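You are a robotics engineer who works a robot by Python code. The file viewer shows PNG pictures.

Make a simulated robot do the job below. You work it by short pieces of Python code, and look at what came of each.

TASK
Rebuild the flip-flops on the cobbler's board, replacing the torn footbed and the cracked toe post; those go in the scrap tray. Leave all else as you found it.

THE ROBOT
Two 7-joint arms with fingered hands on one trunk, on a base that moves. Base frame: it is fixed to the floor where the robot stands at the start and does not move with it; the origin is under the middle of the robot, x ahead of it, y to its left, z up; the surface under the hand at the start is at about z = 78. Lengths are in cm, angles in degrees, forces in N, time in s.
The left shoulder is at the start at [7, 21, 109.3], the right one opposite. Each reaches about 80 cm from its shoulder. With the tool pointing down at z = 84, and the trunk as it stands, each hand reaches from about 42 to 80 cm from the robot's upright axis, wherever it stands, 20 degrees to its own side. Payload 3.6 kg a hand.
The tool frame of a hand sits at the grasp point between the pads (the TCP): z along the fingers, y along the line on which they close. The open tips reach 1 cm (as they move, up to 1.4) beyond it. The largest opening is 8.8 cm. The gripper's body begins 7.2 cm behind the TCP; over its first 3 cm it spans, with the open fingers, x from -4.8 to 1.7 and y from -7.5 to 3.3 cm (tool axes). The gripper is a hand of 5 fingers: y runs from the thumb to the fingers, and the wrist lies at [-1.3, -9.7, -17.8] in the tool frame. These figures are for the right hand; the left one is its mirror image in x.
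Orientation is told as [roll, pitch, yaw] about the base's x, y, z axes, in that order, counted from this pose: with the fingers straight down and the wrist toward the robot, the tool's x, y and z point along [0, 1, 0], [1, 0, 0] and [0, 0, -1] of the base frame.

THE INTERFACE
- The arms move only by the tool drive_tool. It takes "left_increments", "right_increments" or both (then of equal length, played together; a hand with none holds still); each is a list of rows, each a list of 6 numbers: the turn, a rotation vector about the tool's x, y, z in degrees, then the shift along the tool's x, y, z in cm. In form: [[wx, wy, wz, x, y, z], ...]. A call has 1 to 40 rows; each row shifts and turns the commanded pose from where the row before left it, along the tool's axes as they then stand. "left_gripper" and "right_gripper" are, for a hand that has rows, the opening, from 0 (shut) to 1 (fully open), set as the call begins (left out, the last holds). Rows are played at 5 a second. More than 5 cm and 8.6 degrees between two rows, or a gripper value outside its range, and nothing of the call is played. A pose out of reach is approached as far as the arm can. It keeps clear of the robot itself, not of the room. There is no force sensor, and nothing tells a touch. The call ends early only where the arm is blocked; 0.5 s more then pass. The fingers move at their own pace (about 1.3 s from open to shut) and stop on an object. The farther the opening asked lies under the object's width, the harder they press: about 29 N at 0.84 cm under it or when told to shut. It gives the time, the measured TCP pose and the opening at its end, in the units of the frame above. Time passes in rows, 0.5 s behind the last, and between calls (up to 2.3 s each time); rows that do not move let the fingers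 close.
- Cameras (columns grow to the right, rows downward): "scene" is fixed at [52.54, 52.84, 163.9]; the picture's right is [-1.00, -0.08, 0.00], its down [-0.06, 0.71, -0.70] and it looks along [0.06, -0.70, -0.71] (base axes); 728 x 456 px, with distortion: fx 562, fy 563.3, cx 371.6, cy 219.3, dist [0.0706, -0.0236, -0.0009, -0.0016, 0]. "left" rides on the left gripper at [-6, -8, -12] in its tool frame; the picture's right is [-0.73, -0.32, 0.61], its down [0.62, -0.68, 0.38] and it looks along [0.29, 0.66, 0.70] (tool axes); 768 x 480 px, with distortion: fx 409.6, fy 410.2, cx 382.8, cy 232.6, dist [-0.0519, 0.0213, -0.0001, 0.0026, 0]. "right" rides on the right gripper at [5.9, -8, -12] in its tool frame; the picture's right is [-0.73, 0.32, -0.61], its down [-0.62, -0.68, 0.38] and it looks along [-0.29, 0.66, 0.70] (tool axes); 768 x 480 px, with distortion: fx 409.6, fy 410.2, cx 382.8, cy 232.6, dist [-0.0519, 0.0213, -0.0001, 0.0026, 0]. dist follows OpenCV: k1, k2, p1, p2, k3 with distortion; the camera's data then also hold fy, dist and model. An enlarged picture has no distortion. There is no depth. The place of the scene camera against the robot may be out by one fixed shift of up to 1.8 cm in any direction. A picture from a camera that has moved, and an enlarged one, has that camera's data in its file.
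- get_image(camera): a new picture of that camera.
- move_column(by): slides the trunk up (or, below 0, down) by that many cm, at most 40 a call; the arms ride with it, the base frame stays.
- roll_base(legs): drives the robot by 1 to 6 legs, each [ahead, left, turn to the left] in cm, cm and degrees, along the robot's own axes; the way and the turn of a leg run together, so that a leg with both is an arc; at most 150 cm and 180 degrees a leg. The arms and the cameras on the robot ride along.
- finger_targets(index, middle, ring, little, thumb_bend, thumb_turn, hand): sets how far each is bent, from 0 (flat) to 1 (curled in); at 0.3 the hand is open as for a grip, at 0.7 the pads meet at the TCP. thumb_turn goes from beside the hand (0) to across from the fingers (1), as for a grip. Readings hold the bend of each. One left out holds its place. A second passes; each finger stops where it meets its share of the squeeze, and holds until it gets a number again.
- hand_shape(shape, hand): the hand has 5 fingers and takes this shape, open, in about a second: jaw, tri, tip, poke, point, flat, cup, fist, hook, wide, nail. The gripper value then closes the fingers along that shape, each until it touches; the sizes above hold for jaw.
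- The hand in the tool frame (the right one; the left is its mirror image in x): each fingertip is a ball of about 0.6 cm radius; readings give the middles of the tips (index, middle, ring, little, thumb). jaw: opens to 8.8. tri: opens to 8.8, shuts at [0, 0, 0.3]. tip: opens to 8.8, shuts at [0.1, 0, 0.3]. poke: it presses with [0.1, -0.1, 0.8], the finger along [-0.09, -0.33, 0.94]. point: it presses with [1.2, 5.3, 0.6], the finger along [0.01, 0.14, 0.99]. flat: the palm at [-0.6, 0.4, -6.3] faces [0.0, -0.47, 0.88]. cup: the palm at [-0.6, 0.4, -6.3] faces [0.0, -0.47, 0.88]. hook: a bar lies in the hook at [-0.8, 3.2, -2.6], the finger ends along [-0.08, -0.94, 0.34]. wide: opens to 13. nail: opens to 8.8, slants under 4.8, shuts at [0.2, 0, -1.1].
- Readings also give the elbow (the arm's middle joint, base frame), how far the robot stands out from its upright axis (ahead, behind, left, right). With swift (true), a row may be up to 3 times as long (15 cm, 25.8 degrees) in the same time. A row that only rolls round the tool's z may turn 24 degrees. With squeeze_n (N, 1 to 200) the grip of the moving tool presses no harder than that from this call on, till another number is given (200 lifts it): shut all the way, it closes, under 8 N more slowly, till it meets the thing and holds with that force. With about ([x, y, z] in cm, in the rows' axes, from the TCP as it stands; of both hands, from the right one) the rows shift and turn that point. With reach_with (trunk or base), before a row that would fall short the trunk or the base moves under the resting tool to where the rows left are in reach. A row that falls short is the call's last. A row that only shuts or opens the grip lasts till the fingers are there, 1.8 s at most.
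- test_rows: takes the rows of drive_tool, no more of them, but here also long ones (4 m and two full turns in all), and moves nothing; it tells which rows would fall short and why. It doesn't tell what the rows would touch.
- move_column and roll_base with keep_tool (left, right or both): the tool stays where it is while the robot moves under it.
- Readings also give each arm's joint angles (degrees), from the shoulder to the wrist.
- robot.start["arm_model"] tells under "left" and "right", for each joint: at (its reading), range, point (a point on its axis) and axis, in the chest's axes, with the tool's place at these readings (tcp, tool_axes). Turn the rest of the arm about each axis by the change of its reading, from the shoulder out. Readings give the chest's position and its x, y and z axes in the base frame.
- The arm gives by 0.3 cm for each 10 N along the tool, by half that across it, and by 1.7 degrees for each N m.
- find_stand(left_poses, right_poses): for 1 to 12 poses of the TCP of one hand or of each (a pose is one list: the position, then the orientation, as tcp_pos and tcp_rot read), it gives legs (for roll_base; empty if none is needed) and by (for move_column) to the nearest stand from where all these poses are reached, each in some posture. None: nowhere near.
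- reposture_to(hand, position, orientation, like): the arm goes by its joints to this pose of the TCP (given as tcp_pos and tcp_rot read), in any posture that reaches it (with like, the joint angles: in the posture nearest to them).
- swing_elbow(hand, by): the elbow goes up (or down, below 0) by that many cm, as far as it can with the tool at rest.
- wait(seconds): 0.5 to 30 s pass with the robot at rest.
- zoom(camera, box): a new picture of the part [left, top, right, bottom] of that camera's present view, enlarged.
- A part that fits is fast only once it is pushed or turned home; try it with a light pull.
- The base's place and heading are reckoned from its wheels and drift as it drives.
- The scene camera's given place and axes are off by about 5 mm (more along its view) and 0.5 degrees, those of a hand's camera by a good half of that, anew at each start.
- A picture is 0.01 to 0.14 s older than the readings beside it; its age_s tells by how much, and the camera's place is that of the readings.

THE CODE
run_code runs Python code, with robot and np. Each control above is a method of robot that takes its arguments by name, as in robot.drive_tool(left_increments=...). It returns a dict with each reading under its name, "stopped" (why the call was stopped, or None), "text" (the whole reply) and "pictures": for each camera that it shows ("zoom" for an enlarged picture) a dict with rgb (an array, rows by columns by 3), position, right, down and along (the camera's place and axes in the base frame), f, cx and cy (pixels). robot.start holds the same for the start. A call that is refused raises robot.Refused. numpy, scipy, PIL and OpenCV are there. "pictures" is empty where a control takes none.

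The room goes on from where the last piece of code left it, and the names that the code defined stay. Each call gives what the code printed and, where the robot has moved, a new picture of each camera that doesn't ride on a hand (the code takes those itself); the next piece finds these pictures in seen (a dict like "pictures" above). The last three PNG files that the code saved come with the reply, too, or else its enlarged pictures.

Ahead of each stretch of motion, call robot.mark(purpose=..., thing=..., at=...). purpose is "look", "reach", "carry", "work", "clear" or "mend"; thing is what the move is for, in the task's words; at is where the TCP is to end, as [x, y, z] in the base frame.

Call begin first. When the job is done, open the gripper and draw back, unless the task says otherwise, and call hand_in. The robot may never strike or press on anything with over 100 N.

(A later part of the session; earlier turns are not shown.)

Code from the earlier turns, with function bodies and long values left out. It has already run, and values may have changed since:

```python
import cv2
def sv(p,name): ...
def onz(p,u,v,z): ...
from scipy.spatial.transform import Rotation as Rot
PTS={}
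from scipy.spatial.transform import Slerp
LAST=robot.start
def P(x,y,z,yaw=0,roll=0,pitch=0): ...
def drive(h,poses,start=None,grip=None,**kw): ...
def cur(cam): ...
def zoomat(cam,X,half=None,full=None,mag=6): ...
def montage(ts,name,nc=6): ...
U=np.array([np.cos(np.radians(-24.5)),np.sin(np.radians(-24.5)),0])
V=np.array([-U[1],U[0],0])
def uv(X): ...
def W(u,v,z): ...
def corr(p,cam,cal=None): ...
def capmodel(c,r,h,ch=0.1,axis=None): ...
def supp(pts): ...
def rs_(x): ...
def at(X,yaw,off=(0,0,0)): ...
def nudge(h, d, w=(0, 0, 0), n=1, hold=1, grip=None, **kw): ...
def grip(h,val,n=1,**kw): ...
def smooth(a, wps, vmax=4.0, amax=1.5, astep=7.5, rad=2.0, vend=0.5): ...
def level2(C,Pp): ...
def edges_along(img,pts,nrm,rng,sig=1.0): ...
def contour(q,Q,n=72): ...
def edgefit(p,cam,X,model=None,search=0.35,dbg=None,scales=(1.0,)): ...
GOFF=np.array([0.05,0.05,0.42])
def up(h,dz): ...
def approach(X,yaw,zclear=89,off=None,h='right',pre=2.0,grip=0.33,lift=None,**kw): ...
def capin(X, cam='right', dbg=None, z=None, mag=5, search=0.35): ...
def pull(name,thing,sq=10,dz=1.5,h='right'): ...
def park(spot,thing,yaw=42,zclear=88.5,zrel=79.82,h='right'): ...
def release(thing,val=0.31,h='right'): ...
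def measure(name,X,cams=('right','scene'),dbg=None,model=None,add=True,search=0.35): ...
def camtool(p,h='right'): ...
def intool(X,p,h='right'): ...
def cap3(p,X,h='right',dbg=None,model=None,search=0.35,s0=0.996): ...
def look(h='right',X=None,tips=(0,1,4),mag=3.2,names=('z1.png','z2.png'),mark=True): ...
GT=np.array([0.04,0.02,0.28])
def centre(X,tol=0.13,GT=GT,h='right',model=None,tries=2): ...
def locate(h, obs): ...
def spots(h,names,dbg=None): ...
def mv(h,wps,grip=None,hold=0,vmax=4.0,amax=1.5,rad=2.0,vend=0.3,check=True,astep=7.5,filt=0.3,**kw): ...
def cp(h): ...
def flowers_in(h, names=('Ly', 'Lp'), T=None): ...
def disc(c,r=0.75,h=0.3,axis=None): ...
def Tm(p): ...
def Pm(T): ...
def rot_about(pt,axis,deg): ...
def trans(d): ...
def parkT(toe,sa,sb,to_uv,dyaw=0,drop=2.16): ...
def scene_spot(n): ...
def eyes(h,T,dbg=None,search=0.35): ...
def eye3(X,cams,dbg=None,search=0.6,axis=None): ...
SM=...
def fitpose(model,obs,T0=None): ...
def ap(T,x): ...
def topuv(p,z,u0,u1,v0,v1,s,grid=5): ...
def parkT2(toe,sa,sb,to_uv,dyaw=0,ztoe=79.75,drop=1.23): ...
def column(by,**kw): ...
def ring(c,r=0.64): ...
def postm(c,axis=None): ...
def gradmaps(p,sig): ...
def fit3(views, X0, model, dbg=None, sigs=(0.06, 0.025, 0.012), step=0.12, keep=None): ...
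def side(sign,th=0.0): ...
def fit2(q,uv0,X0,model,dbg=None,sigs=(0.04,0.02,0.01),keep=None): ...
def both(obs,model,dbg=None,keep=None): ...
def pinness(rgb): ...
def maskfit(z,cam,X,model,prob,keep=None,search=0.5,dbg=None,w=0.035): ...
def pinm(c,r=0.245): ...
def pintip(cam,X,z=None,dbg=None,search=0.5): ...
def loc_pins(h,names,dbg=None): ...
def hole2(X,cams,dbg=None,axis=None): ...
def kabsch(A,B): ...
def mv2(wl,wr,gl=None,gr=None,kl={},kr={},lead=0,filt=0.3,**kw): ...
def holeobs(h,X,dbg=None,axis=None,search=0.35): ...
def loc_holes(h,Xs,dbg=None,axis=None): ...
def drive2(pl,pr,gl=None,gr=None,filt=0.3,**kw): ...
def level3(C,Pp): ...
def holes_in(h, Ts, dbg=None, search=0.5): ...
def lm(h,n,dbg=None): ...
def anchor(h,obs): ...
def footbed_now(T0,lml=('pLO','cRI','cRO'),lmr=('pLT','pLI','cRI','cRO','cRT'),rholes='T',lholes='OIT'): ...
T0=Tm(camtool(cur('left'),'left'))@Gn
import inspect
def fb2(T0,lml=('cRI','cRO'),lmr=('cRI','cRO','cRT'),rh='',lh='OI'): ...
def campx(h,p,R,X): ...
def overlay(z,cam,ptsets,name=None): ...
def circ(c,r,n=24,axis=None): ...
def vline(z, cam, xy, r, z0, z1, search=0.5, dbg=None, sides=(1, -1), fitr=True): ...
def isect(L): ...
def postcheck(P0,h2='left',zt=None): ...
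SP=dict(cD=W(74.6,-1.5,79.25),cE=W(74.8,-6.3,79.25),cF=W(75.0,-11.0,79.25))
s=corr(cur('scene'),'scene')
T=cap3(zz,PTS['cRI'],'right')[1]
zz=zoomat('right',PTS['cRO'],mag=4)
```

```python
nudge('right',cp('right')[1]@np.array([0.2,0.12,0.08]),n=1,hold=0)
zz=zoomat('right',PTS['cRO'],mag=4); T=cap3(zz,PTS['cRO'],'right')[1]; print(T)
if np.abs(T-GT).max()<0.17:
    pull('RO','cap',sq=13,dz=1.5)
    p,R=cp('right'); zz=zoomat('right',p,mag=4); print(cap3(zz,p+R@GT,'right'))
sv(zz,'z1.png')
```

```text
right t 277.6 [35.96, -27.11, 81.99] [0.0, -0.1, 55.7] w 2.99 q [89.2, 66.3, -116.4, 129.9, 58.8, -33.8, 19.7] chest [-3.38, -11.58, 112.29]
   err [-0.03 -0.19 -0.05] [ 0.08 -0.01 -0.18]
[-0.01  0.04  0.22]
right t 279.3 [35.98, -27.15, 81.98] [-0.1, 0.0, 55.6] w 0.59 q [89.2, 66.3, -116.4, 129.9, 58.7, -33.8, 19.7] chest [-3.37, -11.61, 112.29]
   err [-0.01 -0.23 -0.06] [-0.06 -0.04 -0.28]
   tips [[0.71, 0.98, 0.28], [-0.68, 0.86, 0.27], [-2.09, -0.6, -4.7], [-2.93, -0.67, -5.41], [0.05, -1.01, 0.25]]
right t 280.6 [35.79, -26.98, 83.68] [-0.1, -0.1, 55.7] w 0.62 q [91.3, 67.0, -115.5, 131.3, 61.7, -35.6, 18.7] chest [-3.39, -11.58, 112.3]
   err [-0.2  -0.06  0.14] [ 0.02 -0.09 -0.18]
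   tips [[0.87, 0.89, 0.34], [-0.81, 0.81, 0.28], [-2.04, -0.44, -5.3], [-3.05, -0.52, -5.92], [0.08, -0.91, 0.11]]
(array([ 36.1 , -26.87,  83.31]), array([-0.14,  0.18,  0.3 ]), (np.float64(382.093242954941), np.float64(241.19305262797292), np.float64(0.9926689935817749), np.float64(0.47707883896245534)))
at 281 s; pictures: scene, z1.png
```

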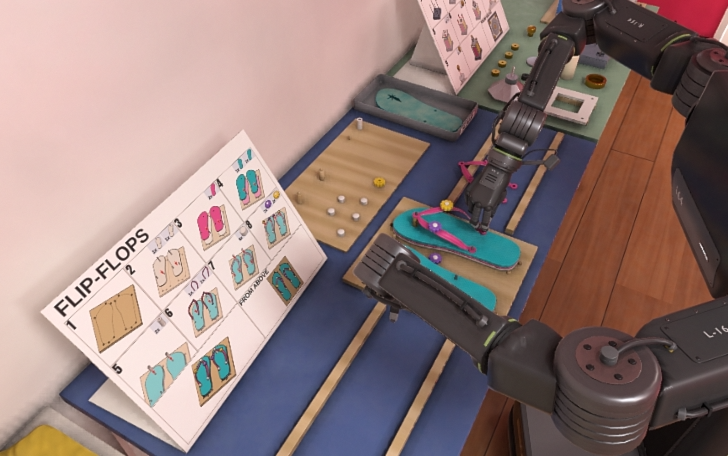

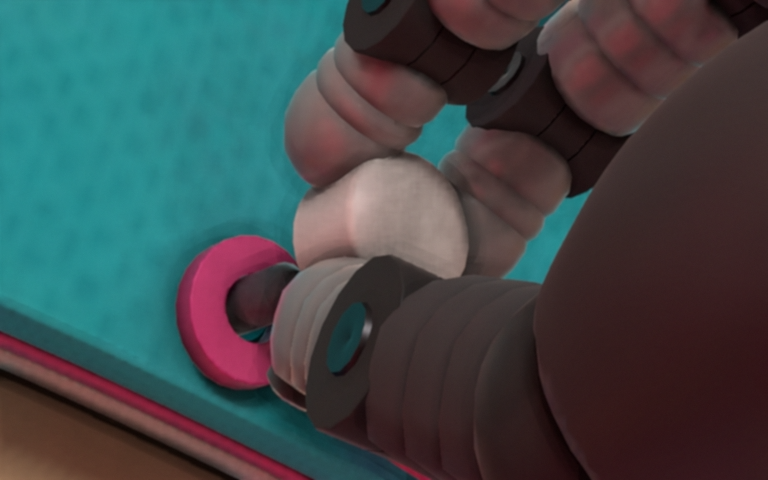

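```python
def park(spot,thing,yaw=42,zclear=88.5,zrel=79.82,h='right',**kw):
    p,R=cp(h); g=at(spot,yaw,GOFF); g=(np.r_[g[0][:2],zrel],g[1])
    robot.mark(purpose='carry',thing=thing,at=list(g[0]))
    sl=Slerp([0,1],Rot.from_matrix([R,g[1]]))
    wps=[(np.r_[p[:2],zclear-1.0],R),(np.r_[p[:2]*.5+g[0][:2]*.5,zclear+0.3],sl(0.6).as_matrix()),(np.r_[g[0][:2],zrel+5.5],g[1]),g]
    mv(h,wps,rad=2.0,vend=0.12,amax=1.3,**kw)
    print('   tips',LAST[h+'_fingertips'])
park(SP['cF'],'cap',yaw=45,zrel=79.82,squeeze_n=7)
release('cap',0.33)
p,R=cp('right'); zz=zoomat('right',p,mag=4); print(cap3(zz,p+R@np.array([0,0,0.55]),'right')); sv(zz,'z1.png')
sv(zoomat('left',PTS['Rp'],mag=2.2),'z2.png'); sv(zoomat('scene',PTS['Rp'],mag=5),'z3.png')
for k in PTS: print(k,PTS[k],uv(PTS[k]))
print(SM)
```

```text
right t 284.7 [63.55, -41.09, 79.82] [-0.1, 0.1, 44.9] w 0.61 q [76.2, 36.1, -93.4, 40.6, 122.6, -48.4, -56.0] chest [-3.26, -11.48, 112.39]
   err [-0.14  0.09  0.  ] [-0.14  0.   -0.1 ]
   cam err [-0.12  0.06  0.07]
   tips [[0.72, 0.79, 0.3], [-0.79, 0.82, 0.34], [-2.18, -0.24, -5.5], [-3.1, -0.37, -5.89], [-0.07, -0.99, 0.23]]
right t 286.4 [63.55, -41.09, 79.83] [-0.1, 0.1, 44.9] w 2.85 q [76.2, 36.1, -93.4, 40.6, 122.6, -48.4, -56.0] chest [-3.26, -11.48, 112.39]
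   err [-0.1   0.07 -0.  ] [-0.08 -0.01 -0.09]
   tips [[0.66, 2.04, 0.3], [-0.68, 2.04, 0.32], [-2.08, -0.61, -4.64], [-3.08, -0.73, -5.29], [0.0, -2.05, 0.41]]
(array([ 63.78, -40.93,  79.12]), array([-0.  ,  0.29,  0.77]), (np.float64(347.1934932238762), np.float64(230.95121727755105), np.float64(0.9792255442686991), np.float64(0.7297335277485435)))
LO [43.73 -9.63 82.22] [43.78  9.37 82.22]
LT [ 53.42 -19.09  84.77] [56.53  4.78 84.77]
Lp [ 48.   -19.    85.43] [51.56  2.61 85.43]
Ly [ 51.04 -13.2   85.43] [51.92  9.16 85.43]
RT [ 49.46 -27.85  84.8 ] [56.55 -4.83 84.8 ]
Rp [ 45.83 -23.84  85.43] [51.59 -2.69 85.43]
Ry [ 43.52 -29.99  85.45] [52.04 -9.25 85.45]
bFR [ 52.15 -37.85  79.31] [ 63.16 -12.82  79.31]
hA [61.97  5.31 80.22] [54.19 30.53 80.22]
hB [59.92  0.2  80.21] [54.44 25.03 80.21]
hT [50.04  9.46 80.2 ] [41.61 29.36 80.2 ]
peg1 [ 74.3  -34.43  81.86] [81.89 -0.52 81.86]
peg2 [ 70.74 -42.42  81.89] [81.96 -9.27 81.89]
post [ 64.21 -62.39  81.48] [ 84.3  -30.15  81.48]
spin [ 66.31 -57.7   79.84] [ 84.27 -25.    79.84]
LI [ 41.22 -14.72  82.17] [43.61  3.7  82.17]
RI [ 37.93 -22.02  82.17] [43.65 -4.31 82.17]
RO [ 35.57 -27.02  82.17] [43.57 -9.83 82.17]
cLI [ 41.56 -14.68  81.73] [43.9   3.88 81.73]
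cLO [43.73 -9.58 81.73] [43.77  9.41 81.73]
cLT [ 53.43 -19.05  84.38] [56.52  4.82 84.38]
cRT [ 49.45 -27.83  84.39] [56.54 -4.82 84.39]
cA [ 64.11 -26.35  79.22] [69.26  2.61 79.22]
sNL [ 62.88 -21.47  78.76] [66.13  6.54 78.76]
sNR [ 46.57 -57.85  78.74] [ 66.37 -33.33  78.74]
cB [ 61.89 -30.91  79.13] [69.14 -2.46 79.13]
cC [ 60.72 -35.77  79.12] [70.09 -7.37 79.12]
pLI [ 41.61 -14.61  82.12] [43.92  3.96 82.12]
pLO [43.76 -9.57 82.06] [43.79  9.43 82.06]
pLT [ 53.41 -19.01  84.69] [56.49  4.85 84.69]
cRI [ 38.29 -22.01  81.73] [43.97 -4.15 81.73]
cRO [ 35.93 -27.    81.72] [43.9  -9.67 81.72]
{'T': array([ 53.38, -19.07,  83.8 ]), 'O': array([43.67, -9.6 , 81.13]), 'I': array([ 41.5 , -14.69,  81.13]), 'Y': array([ 50.99, -13.27,  84.86]), 'P': array([ 47.93, -19.13,  84.86])}
at 287 s; pictures: scene, z1.png, z2.png, z3.png
```

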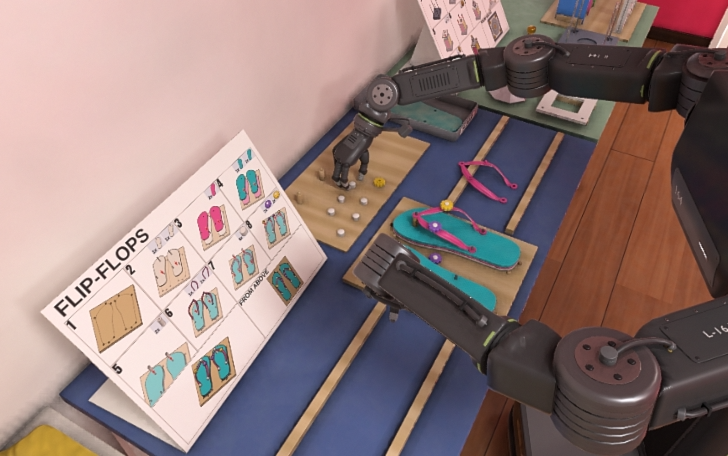

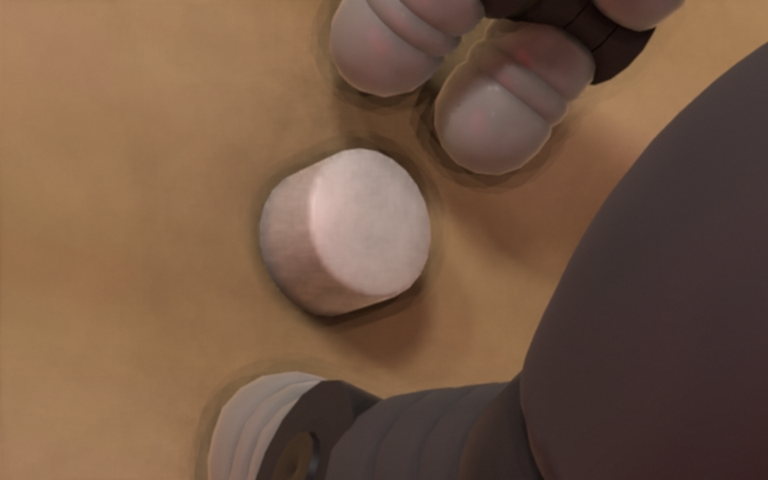

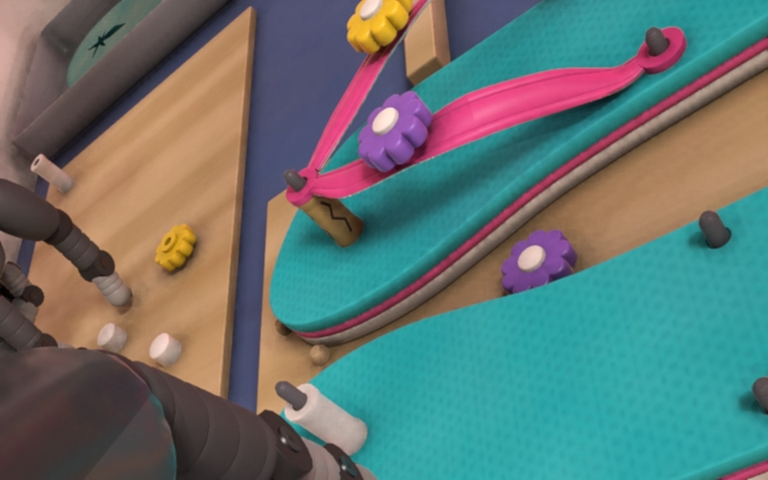

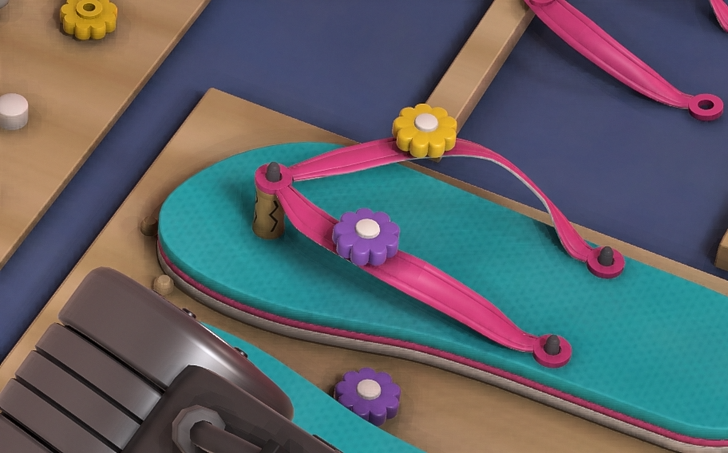

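```python
gR=(W(58,-22,88.5),P(0,0,0,48)[1])
print([campx('right',*gR,PTS[n]).round() for n in ('cRT','cRI','cRO','Rp','Ry')])
FG=np.array([0.0,0.0,0.28])  # petal middle in the tool
gL=at(PTS['Rp']-[0,0,0.5],-118,FG); print(gL[0])
robot.mark(purpose='reach',thing='strap',at=list(gL[0]))
pl,Rl=cp('left'); pr,Rr=cp('right')
mv2([(np.r_[gL[0][:2]+[0.5,1.5],89.3],gL[1]),(gL[0]+[0,0,1.6],gL[1])],[(pr+[0,0,5.0],Rr),gR],gl=0.52,kl=dict(amax=1.2,vend=0.15),kr=dict(amax=1.2))
a=zoomat('left',PTS['Rp'],mag=3.5); b=zoomat('right',PTS['Rp'],mag=4); sv(a,'z1.png'); sv(b,'z2.png'); sv(cur('right'),'z3.png')
```

```text
[array([343.,  72.,  29.]), array([133., -32.,  31.]), array([84., 22., 27.]), array([289.,  -7.,  29.]), array([271.,  63.,  24.])]
[ 45.83 -23.84  85.21]
left t 289.9 [45.75, -23.91, 86.7] [0.1, 0.2, -117.7] w 4.58 q [84.7, 1.5, -97.1, 60.4, 123.3, -64.1, -69.2] chest [-3.42, -11.61, 112.6]
   err [-0.08 -0.07 -0.11] [-0.04 -0.1   0.02] [ 0.13 -0.18  0.3 ]
right t 289.9 [43.65, -44.01, 88.36] [0.0, -0.1, 47.8] w 2.84 q [92.6, 81.0, -104.3, 107.9, 104.0, -44.8, -29.2] chest [-3.42, -11.61, 112.6]
   err [-0.    0.06 -0.14] [-0.02  0.11 -0.17] [ 0.07 -0.07 -0.2 ]
at 290 s; pictures: scene, z1.png, z2.png, z3.png
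```

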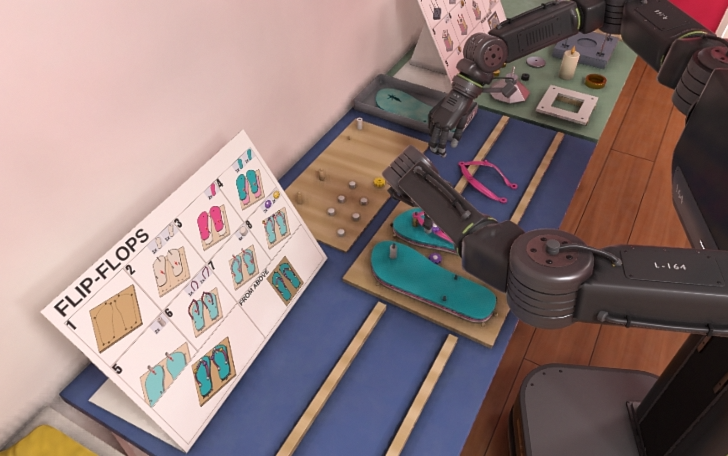

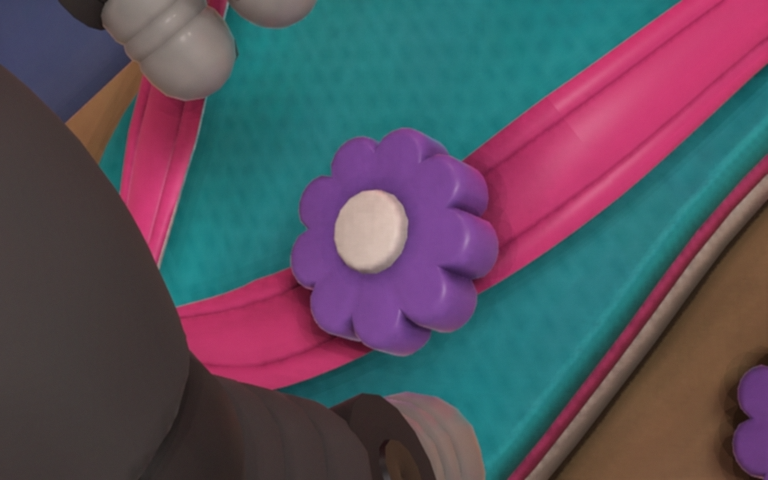

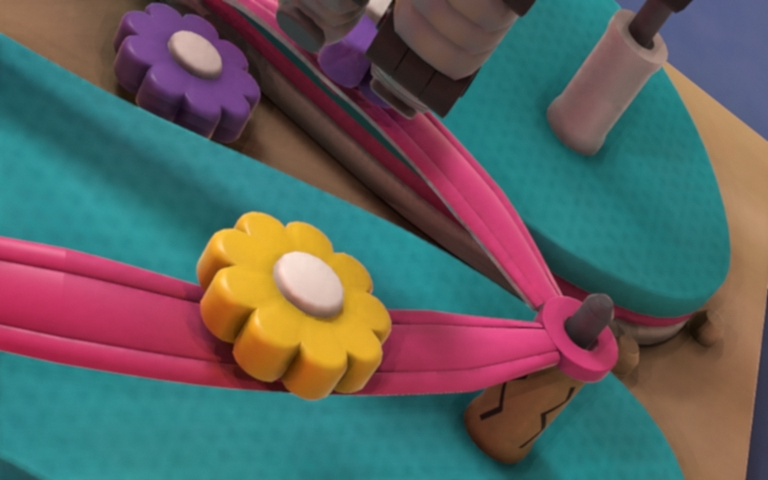

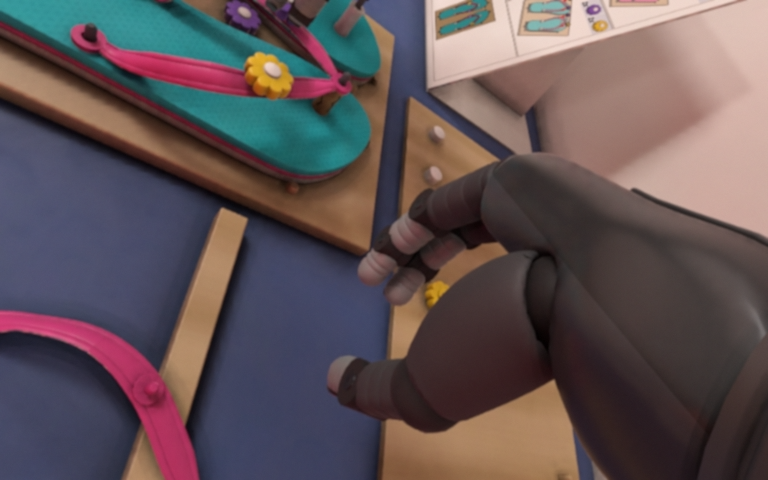

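```python
d=[]; bm=lambda c:capmodel(c-[0,0,0.07],0.5,0.12,0.04)
e=edgefit(a,'left',PTS['Rp'],model=bm,dbg=d); q=corr(a,'left'); X=onz(q,e[0],e[1],85.44); print(e,X,intool(X,a,'left'))
# pins of the right flip-flop
for n,c,zt in (('pRT','cRT',84.69),('pRI','cRI',82.1),('pRO','cRO',82.1)): PTS[n]=np.r_[PTS[c][:2],zt]
for h,ns in (('left',('pRI','pRO','pLI')),('right',('pRT','pRO'))):
    for n in ns:
        z,u_,v_=pintip(h,PTS[n],dbg=d); print(h,n,onz(corr(z,h),u_,v_,PTS[n][2])-PTS[n])
montage([cv2.resize(t,(200,200)) for t in d],'z1.png',6); sv(cur('left'),'z2.png')
```

```text
(np.float64(366.22822810523706), np.float64(228.74166072713305), np.float64(0.950294354289571), np.float64(0.8415771697007834)) [ 45.84 -24.12  85.44] [0.13 0.13 1.39]
left pRI [ 0.02 -0.14  0.  ]
left pRO [ 0.03 -0.09  0.  ]
left pLI [-0.02 -0.22  0.  ]
right pRT [-0.02 -0.07  0.  ]
right pRO [ 0.03 -0.02  0.  ]
at 290 s; pictures: z1.png, z2.png
```

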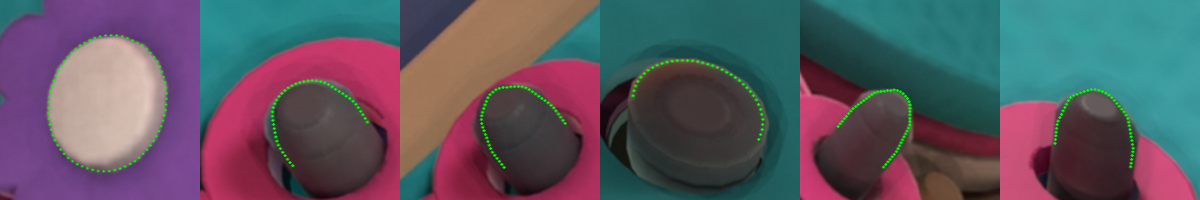

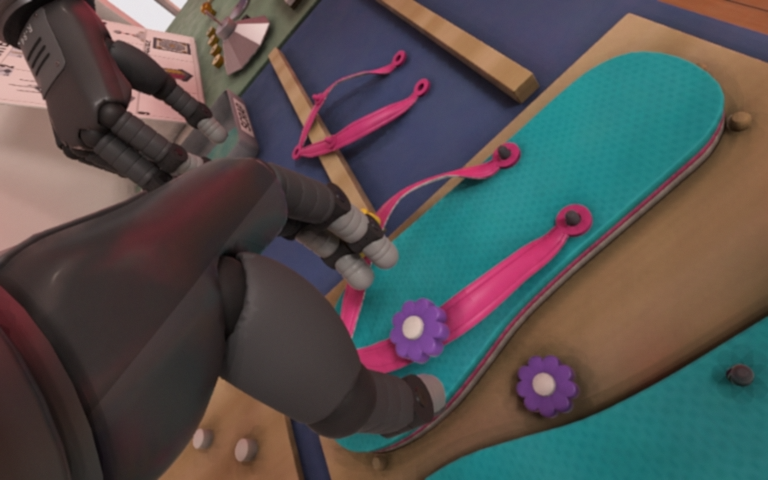

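```python
R=cp('left')[1]
nudge('left',R@np.array([-0.06,0.08,1.6]),n=3,hold=0)
ref0=cur('left')
a=zoomat('left',PTS['Rp'],mag=3.5); e=edgefit(a,'left',PTS['Rp'],model=bm); X=onz(corr(a,'left'),e[0],e[1],85.44); T=intool(X,a,'left'); print(e,X,T)
sv(a,'z1.png'); sv(zoomat('right',PTS['Rp'],mag=5),'z2.png')
```

```text
left t 291.1 [45.54, -24.07, 85.25] [0.1, 0.2, -117.7] w 4.58 q [82.9, 1.0, -97.3, 59.6, 122.3, -63.2, -70.0] chest [-3.42, -11.61, 112.6]
   err [-0.18 -0.16  0.06] [ 0.13 -0.18  0.3 ]
(np.float64(360.57676024021237), np.float64(223.19758044665798), np.float64(0.9453024308071594), np.float64(0.8403329982341499)) [ 45.85 -24.25  85.44] [ 0.24 -0.06 -0.19]
at 291 s; pictures: scene, z1.png, z2.png
```

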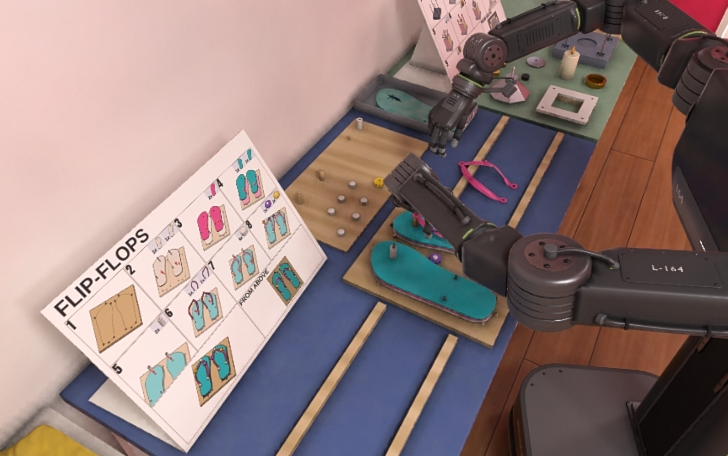

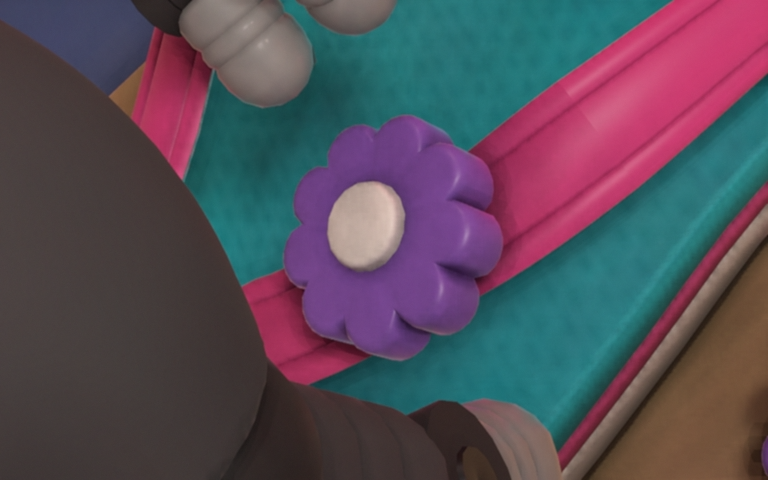

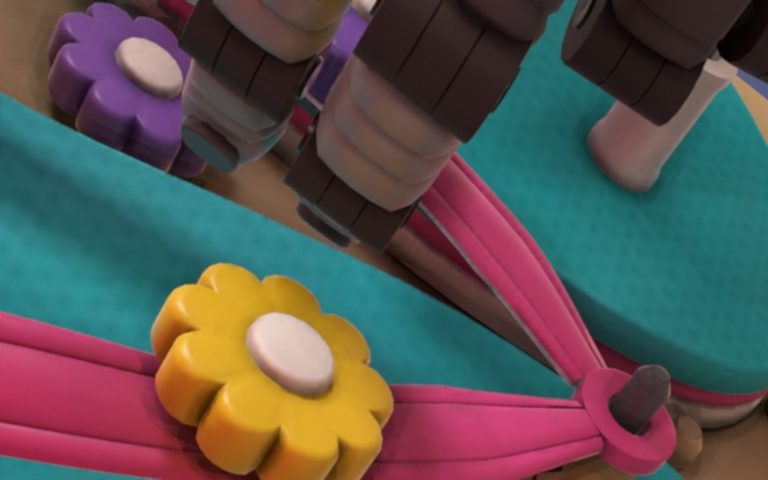

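```python
grip('left',0,n=5,squeeze_n=6)
a2=zoomat('left',PTS['Rp'],mag=3.5); sv(a2,'z1.png'); sv(zoomat('right',PTS['Rp']+[0,-3,0],mag=3),'z2.png'); ref1=cur('left'); sv(ref1,'z3.png')
```

```text
left t 293.5 [45.55, -24.08, 85.26] [0.1, 0.2, -117.7] w 1.84 q [82.9, 1.0, -97.3, 59.6, 122.3, -63.2, -70.0] chest [-3.42, -11.61, 112.6]
   err [-0.17 -0.17  0.07] [ 0.13 -0.18  0.3 ]
   tips [[-0.85, 1.26, 0.27], [0.67, 1.45, 0.37], [2.11, -0.44, -5.17], [2.98, -0.65, -5.61], [-0.07, -1.78, 0.29]]
at 294 s; pictures: scene, z1.png, z2.png, z3.png
```

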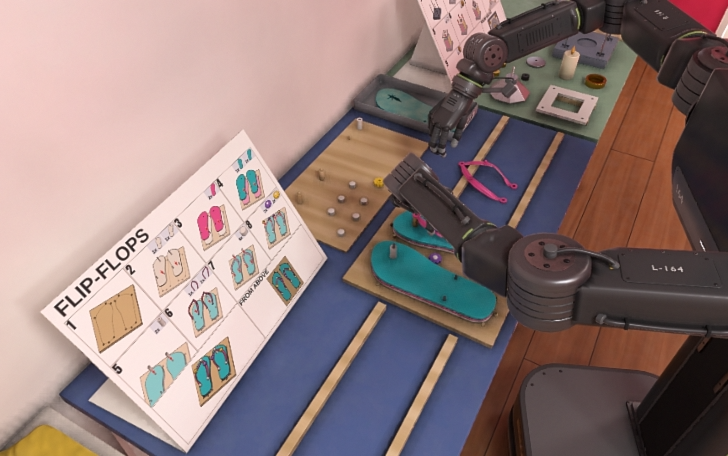

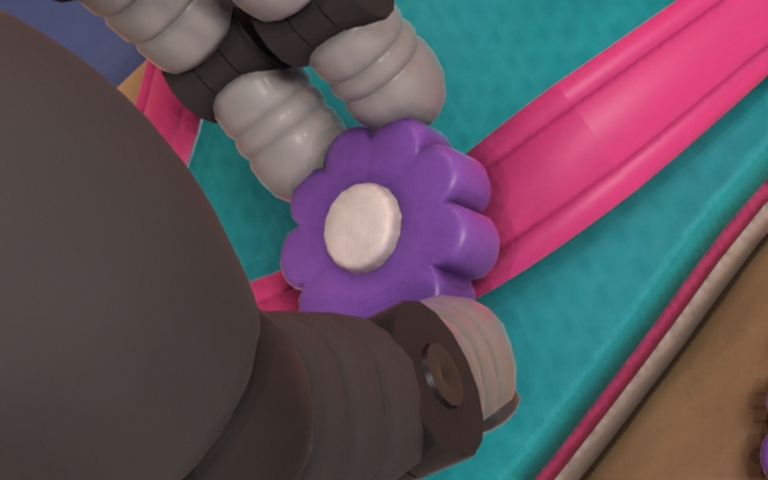

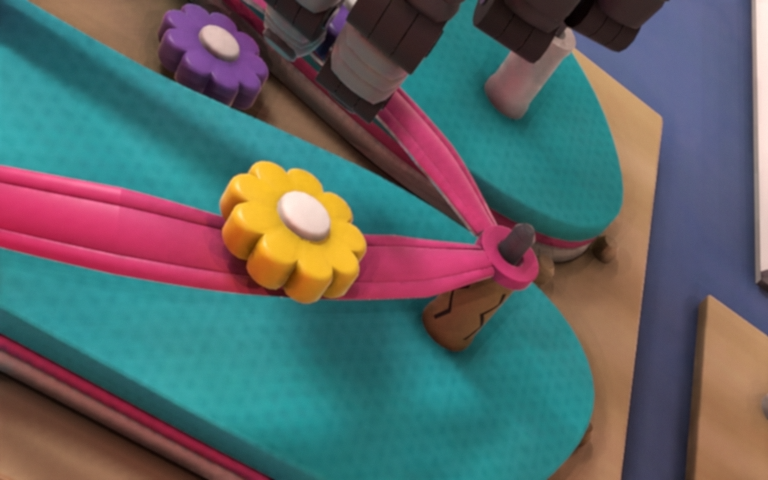

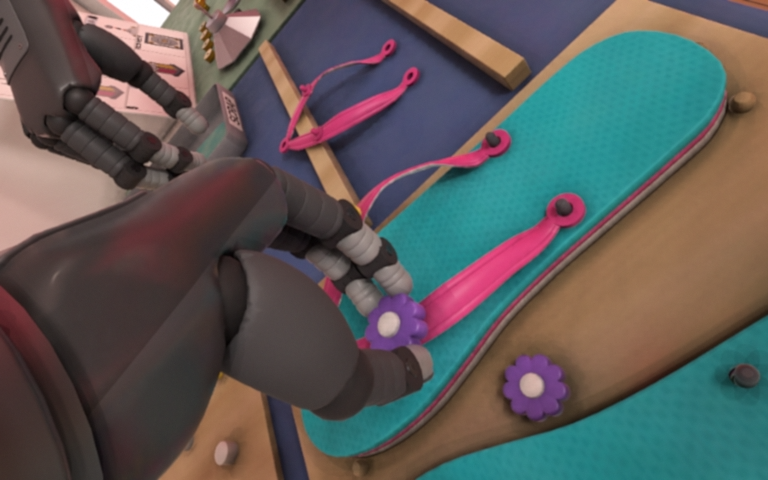

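```python
HS=cp('left'); refR=cur('right'); refRz=zoomat('right',PTS['pRT'],mag=6); refRo=zoomat('right',PTS['pRO'],mag=6)
robot.mark(purpose='carry',thing='strap',at=list(HS[0]+[0,0,1.8]))
nudge('left',[0,0,1.8],n=6,hold=0)
sv(zoomat('right',PTS['Rp']+[-2,-3,0],mag=2),'z2.png'); ref2=cur('left'); sv(ref2,'z3.png'); print(LAST['left_fingertips'])
```

```text
left t 295.2 [45.42, -24.05, 86.71] [0.0, 0.3, -117.8] w 1.84 q [84.2, 1.6, -96.4, 61.0, 122.3, -64.2, -68.5] chest [-3.46, -11.69, 112.65]
   err [-0.3  -0.14 -0.28] [ 0.27 -0.14  0.2 ]
[[-0.84, 1.52, 0.36], [0.79, 1.48, 0.25], [2.08, -0.31, -5.55], [3.09, -0.47, -5.91], [-0.09, -1.79, 0.12]]
at 295 s; pictures: scene, z2.png, z3.png
```

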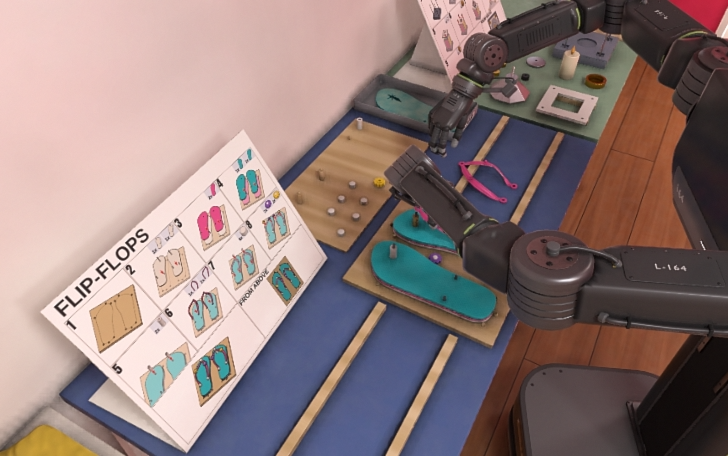

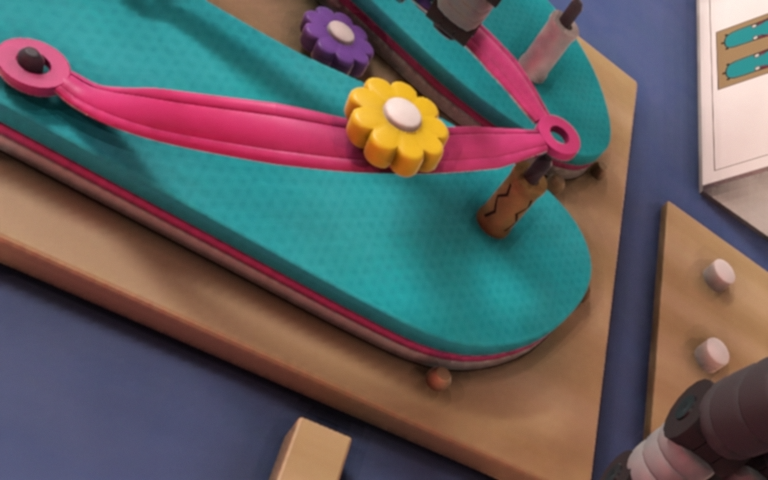

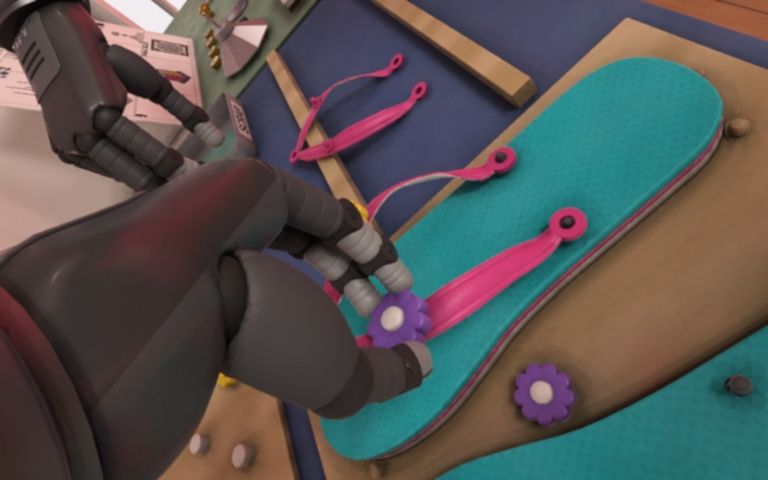

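```python
ims=[zoomat('left',PTS['pRO'])['rgb'],zoomat('left',PTS['pRI'])['rgb'],zoomat('right',PTS['pRO'])['rgb'],zoomat('right',PTS['pRT']+[0,0,0.7])['rgb']]
montage(ims,'z1.png',2); sv(zoomat('left',cp('left')[0],mag=3.5),'z2.png'); sv(zoomat('scene',PTS['Rp'],mag=6),'z3.png')
```

```text
at 295 s; pictures: z1.png, z2.png, z3.png
```

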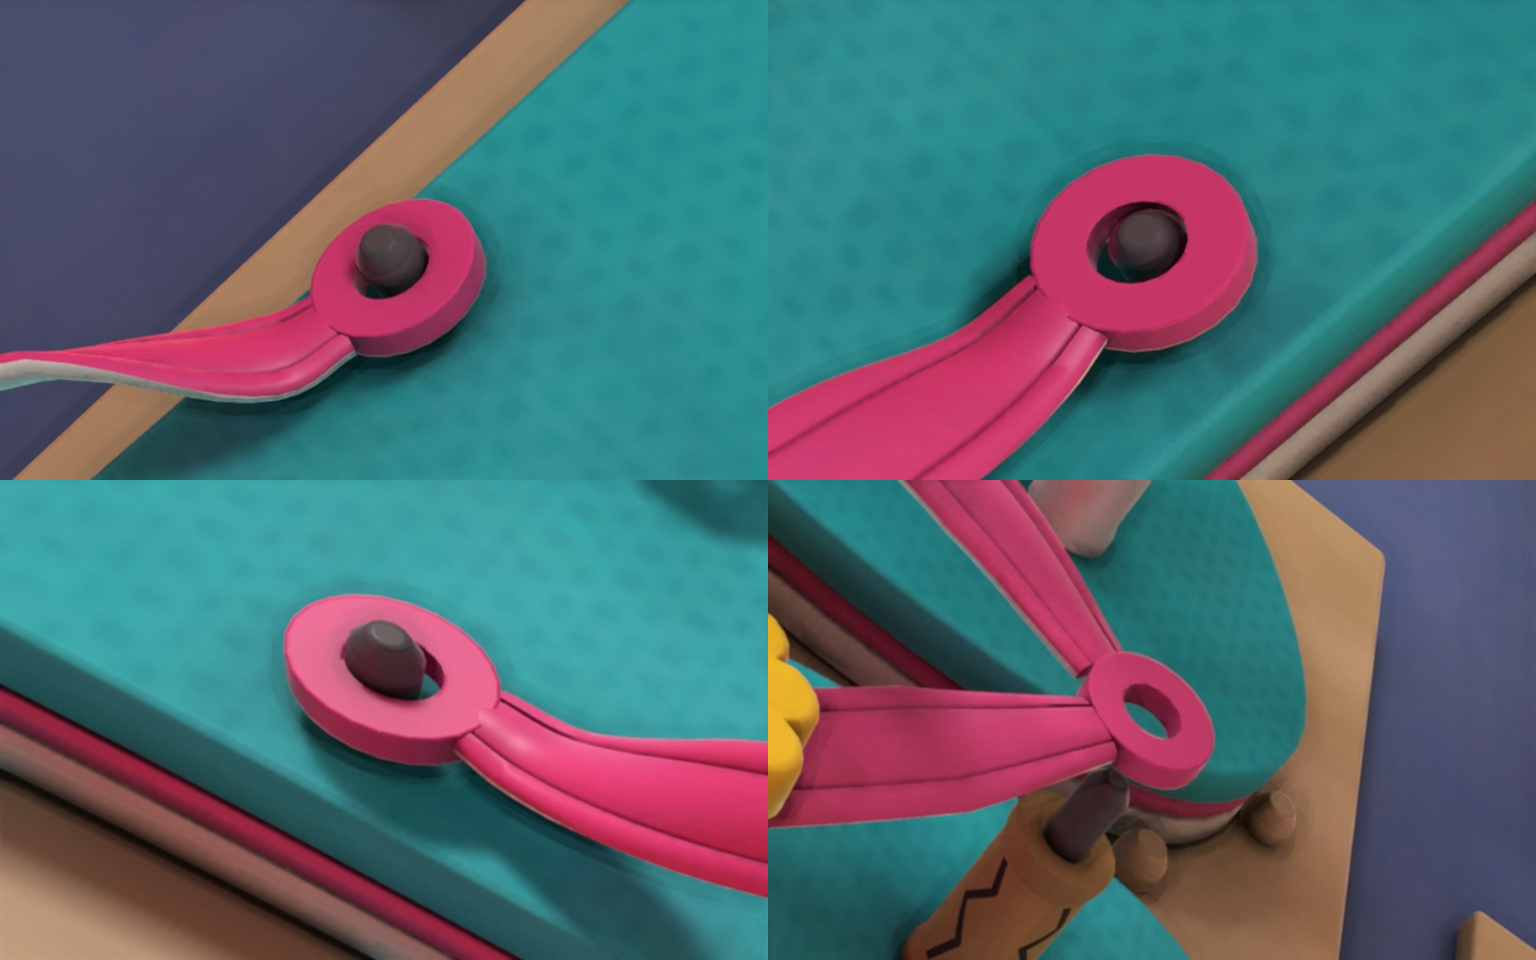

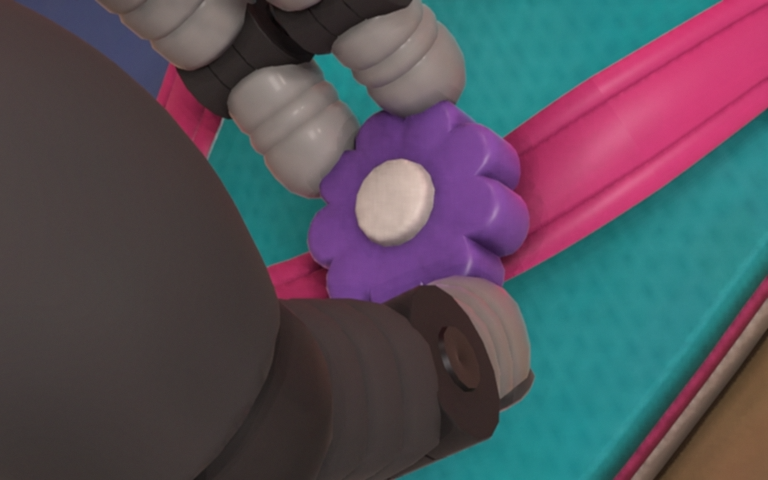

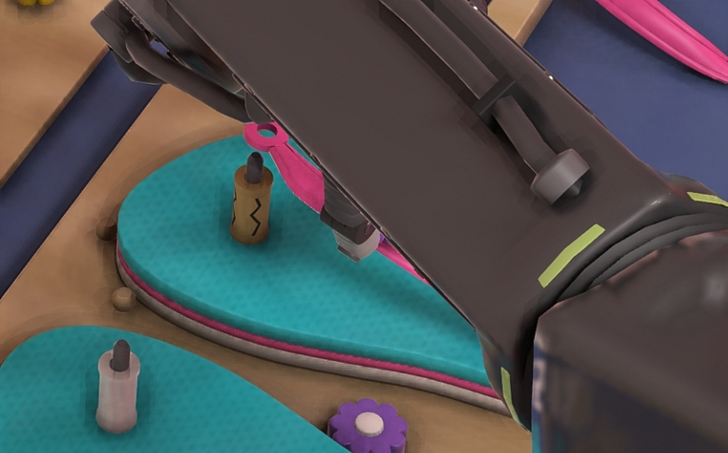

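```python
RM=dict(T=np.r_[PTS['pRT'][:2],83.95],O=np.r_[PTS['pRO'][:2],81.29],I=np.r_[PTS['pRI'][:2],81.29],Y=PTS['Ry'].copy(),P=PTS['Rp'].copy())
def eyeobs(h,X,axis=None,dbg=None,search=0.6,full=None):
    # X: top middle of an eye; fits the eye's outline
    ax=np.eye(3) if axis is None else axis
    z=zoomat(h,X,full=full); e=edgefit(z,h,X,model=lambda c:capmodel(c-ax[:,2]*0.14,0.8,0.28,0.0,ax),dbg=dbg,search=search); return z,e[0],e[1]
def btnobs(h,X,axis=None,dbg=None,search=0.6,full=None):
    ax=np.eye(3) if axis is None else axis
    z=zoomat(h,X,full=full); e=edgefit(z,h,X,model=lambda c:capmodel(c-ax[:,2]*0.07,0.48,0.12,0.04,ax),dbg=dbg,search=search); return z,e[0],e[1]
def strap_now(M,T0,spec,fix=None,search=0.6):
    ob=[];dbg=[]
    for h,ns in spec.items():
        full=cur(h)
        for n in ns:
            f=eyeobs if n in 'TOI' else btnobs
            z,u_,v_=f(h,ap(T0,M[n]),T0[:3,:3],dbg,search,full); ob.append((n,(fix[h](z) if fix and h in fix else corr(z,h)),u_,v_))
    montage([cv2.resize(t,(200,200)) for t in dbg],'z1.png',6); T=fitpose(M,ob,T0)
    rv=Rot.from_matrix(T[:3,:3]).as_rotvec(degrees=True); print('    rot uvz',rv@U,rv@V,rv[2])
    for n in M: print('   ',n,uv(ap(T,M[n]))-uv(M[n]))
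    return T
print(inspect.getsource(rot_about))
T0=trans([0,0,1.6])@Tm(RM['P'],np.eye(3))@Tm(np.zeros(3),Rot.from_rotvec(np.radians(-7*V+3*U)).as_matrix())@Tm(-RM['P'],np.eye(3))
T0=trans(-0.35*U-0.2*V)@T0
TsR=strap_now(RM,T0,{'left':'OIP','right':'OTY'})
```

```text
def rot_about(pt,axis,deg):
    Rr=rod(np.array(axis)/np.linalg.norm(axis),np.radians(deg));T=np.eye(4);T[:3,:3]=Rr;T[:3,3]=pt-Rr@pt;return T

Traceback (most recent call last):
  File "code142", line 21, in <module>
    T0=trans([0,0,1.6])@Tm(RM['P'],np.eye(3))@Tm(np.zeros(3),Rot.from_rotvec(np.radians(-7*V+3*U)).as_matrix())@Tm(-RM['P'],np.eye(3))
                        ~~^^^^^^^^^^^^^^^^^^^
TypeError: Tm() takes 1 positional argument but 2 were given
at 295 s; pictures: none, as the robot has not moved
```

```python
def rotv(pt,w):
    w=np.array(w,float); n=np.linalg.norm(w); return np.eye(4) if n<1e-9 else rot_about(np.array(pt,float),w,n)
T0=trans(-0.35*U-0.2*V+[0,0,1.6])@rotv(RM['P'],-7*V+3*U)
TsR=strap_now(RM,T0,{'left':'OIP','right':'OTY'})
```

```text
fit res [0.01 0.   0.03 0.08 0.06 0.03] rot [ 1.44 -6.14 -0.34]
    rot uvz 3.8613685977709316 -4.989198762750871 -0.3397016189870725
    T [-0.21 -0.37  1.86]
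    O [ 0.06 -0.07  0.45]
    I [ 0.07 -0.08  0.83]
    Y [-0.33 -0.42  1.16]
    P [-0.31 -0.43  1.56]
at 295 s; pictures: z1.png
```

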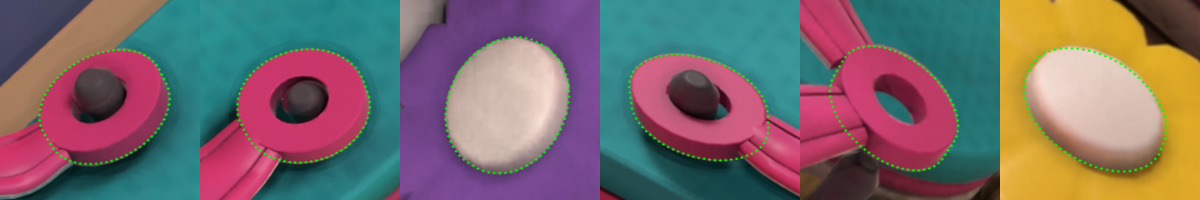

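```python
def applyT(T,pr): return (T[:3,:3]@pr[0]+T[:3,3],T[:3,:3]@pr[1])
mid=(ap(TsR,RM['O'])+ap(TsR,RM['I']))/2
a0=cp('left'); Ts=[trans((-0.08*U)*min(1,2*s)+np.array([0,0,1.2*s]))@rotv(mid,(-3.5*U+5*V)*s) for s in np.linspace(0,1,6)[1:]]
drive('left',[applyT(T,a0) for T in Ts],start=a0)
TsR=strap_now(RM,Ts[-1]@TsR,{'left':'OIP','right':'OTY'}); sv(cur('left'),'z2.png'); sv(zoomat('right',PTS['Rp']+[-2,-3,0],mag=2),'z3.png'); print(LAST['left_fingertips'])
```

```text
left t 296.8 [45.98, -23.89, 87.33] [-4.6, -3.7, -117.8] w 0.94 q [82.4, -1.2, -93.4, 51.6, 126.5, -71.7, -72.7] chest [-3.42, -11.73, 112.58]
   err [-0.15 -0.1   0.08] [-0.   -0.21  0.05]
   fit res [0.12 0.19 0.23 0.09 0.16 0.17] rot [-0.42 -2.11 -1.46]
    rot uvz 0.49648752792266154 -2.0963480704241646 -1.458677288802953
    T [-0.2  -0.37  1.43]
    O [-0.21 -0.02  0.93]
    I [-0.07 -0.03  0.98]
    Y [-0.36 -0.27  1.23]
    P [-0.19 -0.26  1.27]
[[-0.74, 0.96, 0.39], [0.79, 0.94, 0.28], [2.09, -0.57, -4.83], [3.09, -0.66, -5.23], [-0.02, -1.2, 0.2]]
at 297 s; pictures: scene, z1.png, z2.png, z3.png
```

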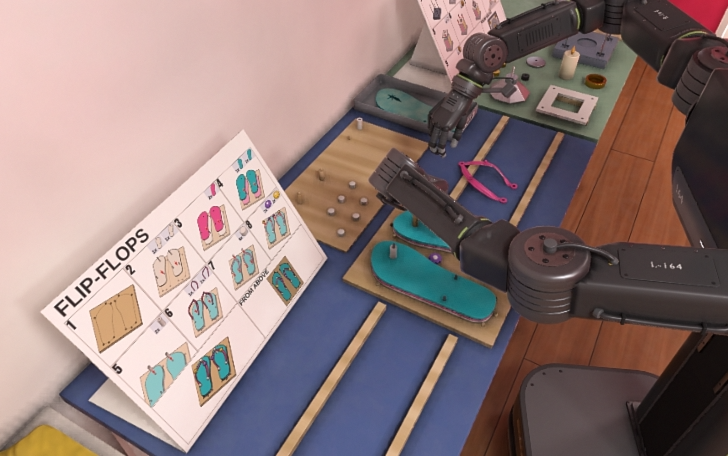

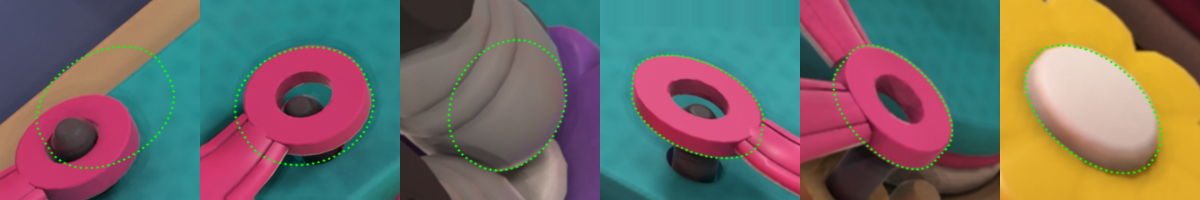

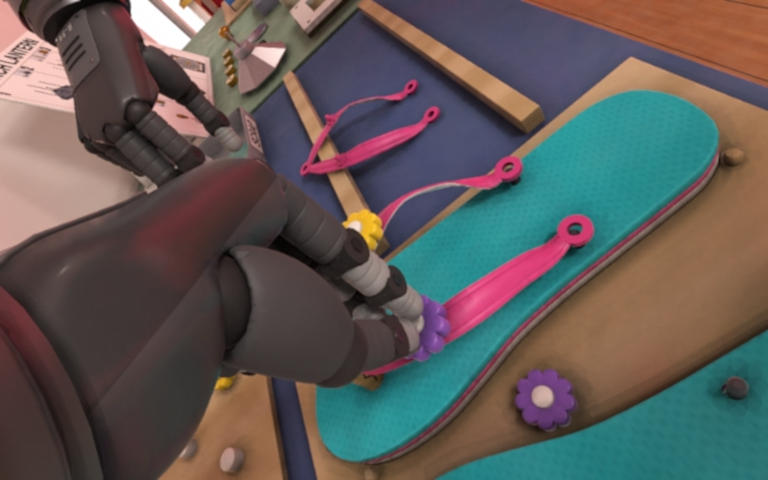

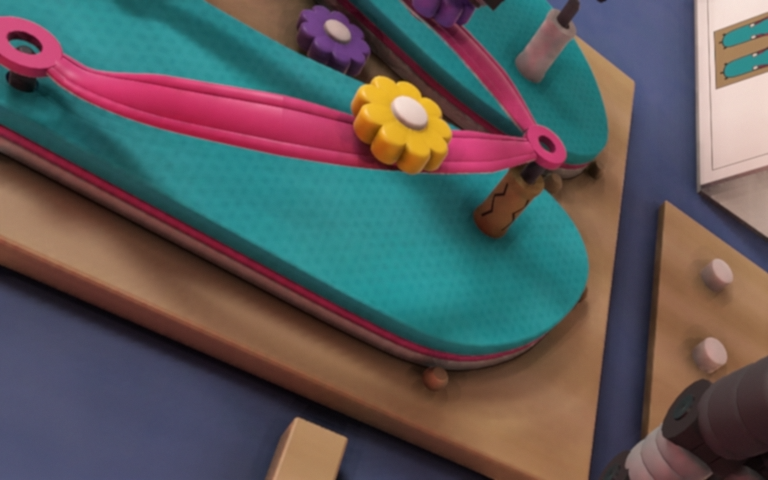

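```python
ims=[zoomat('left',PTS['pRO'])['rgb'],zoomat('left',PTS['pRI'])['rgb'],zoomat('right',PTS['pRO'])['rgb'],zoomat('right',PTS['pRT']+[0,0,0.0])['rgb']]
montage(ims,'z1.png',2); sv(cur('left'),'z2.png'); sv(zoomat('right',PTS['Rp']+[-2,-3,0],mag=2),'z3.png')
```

```text
at 297 s; pictures: z1.png, z2.png, z3.png
```

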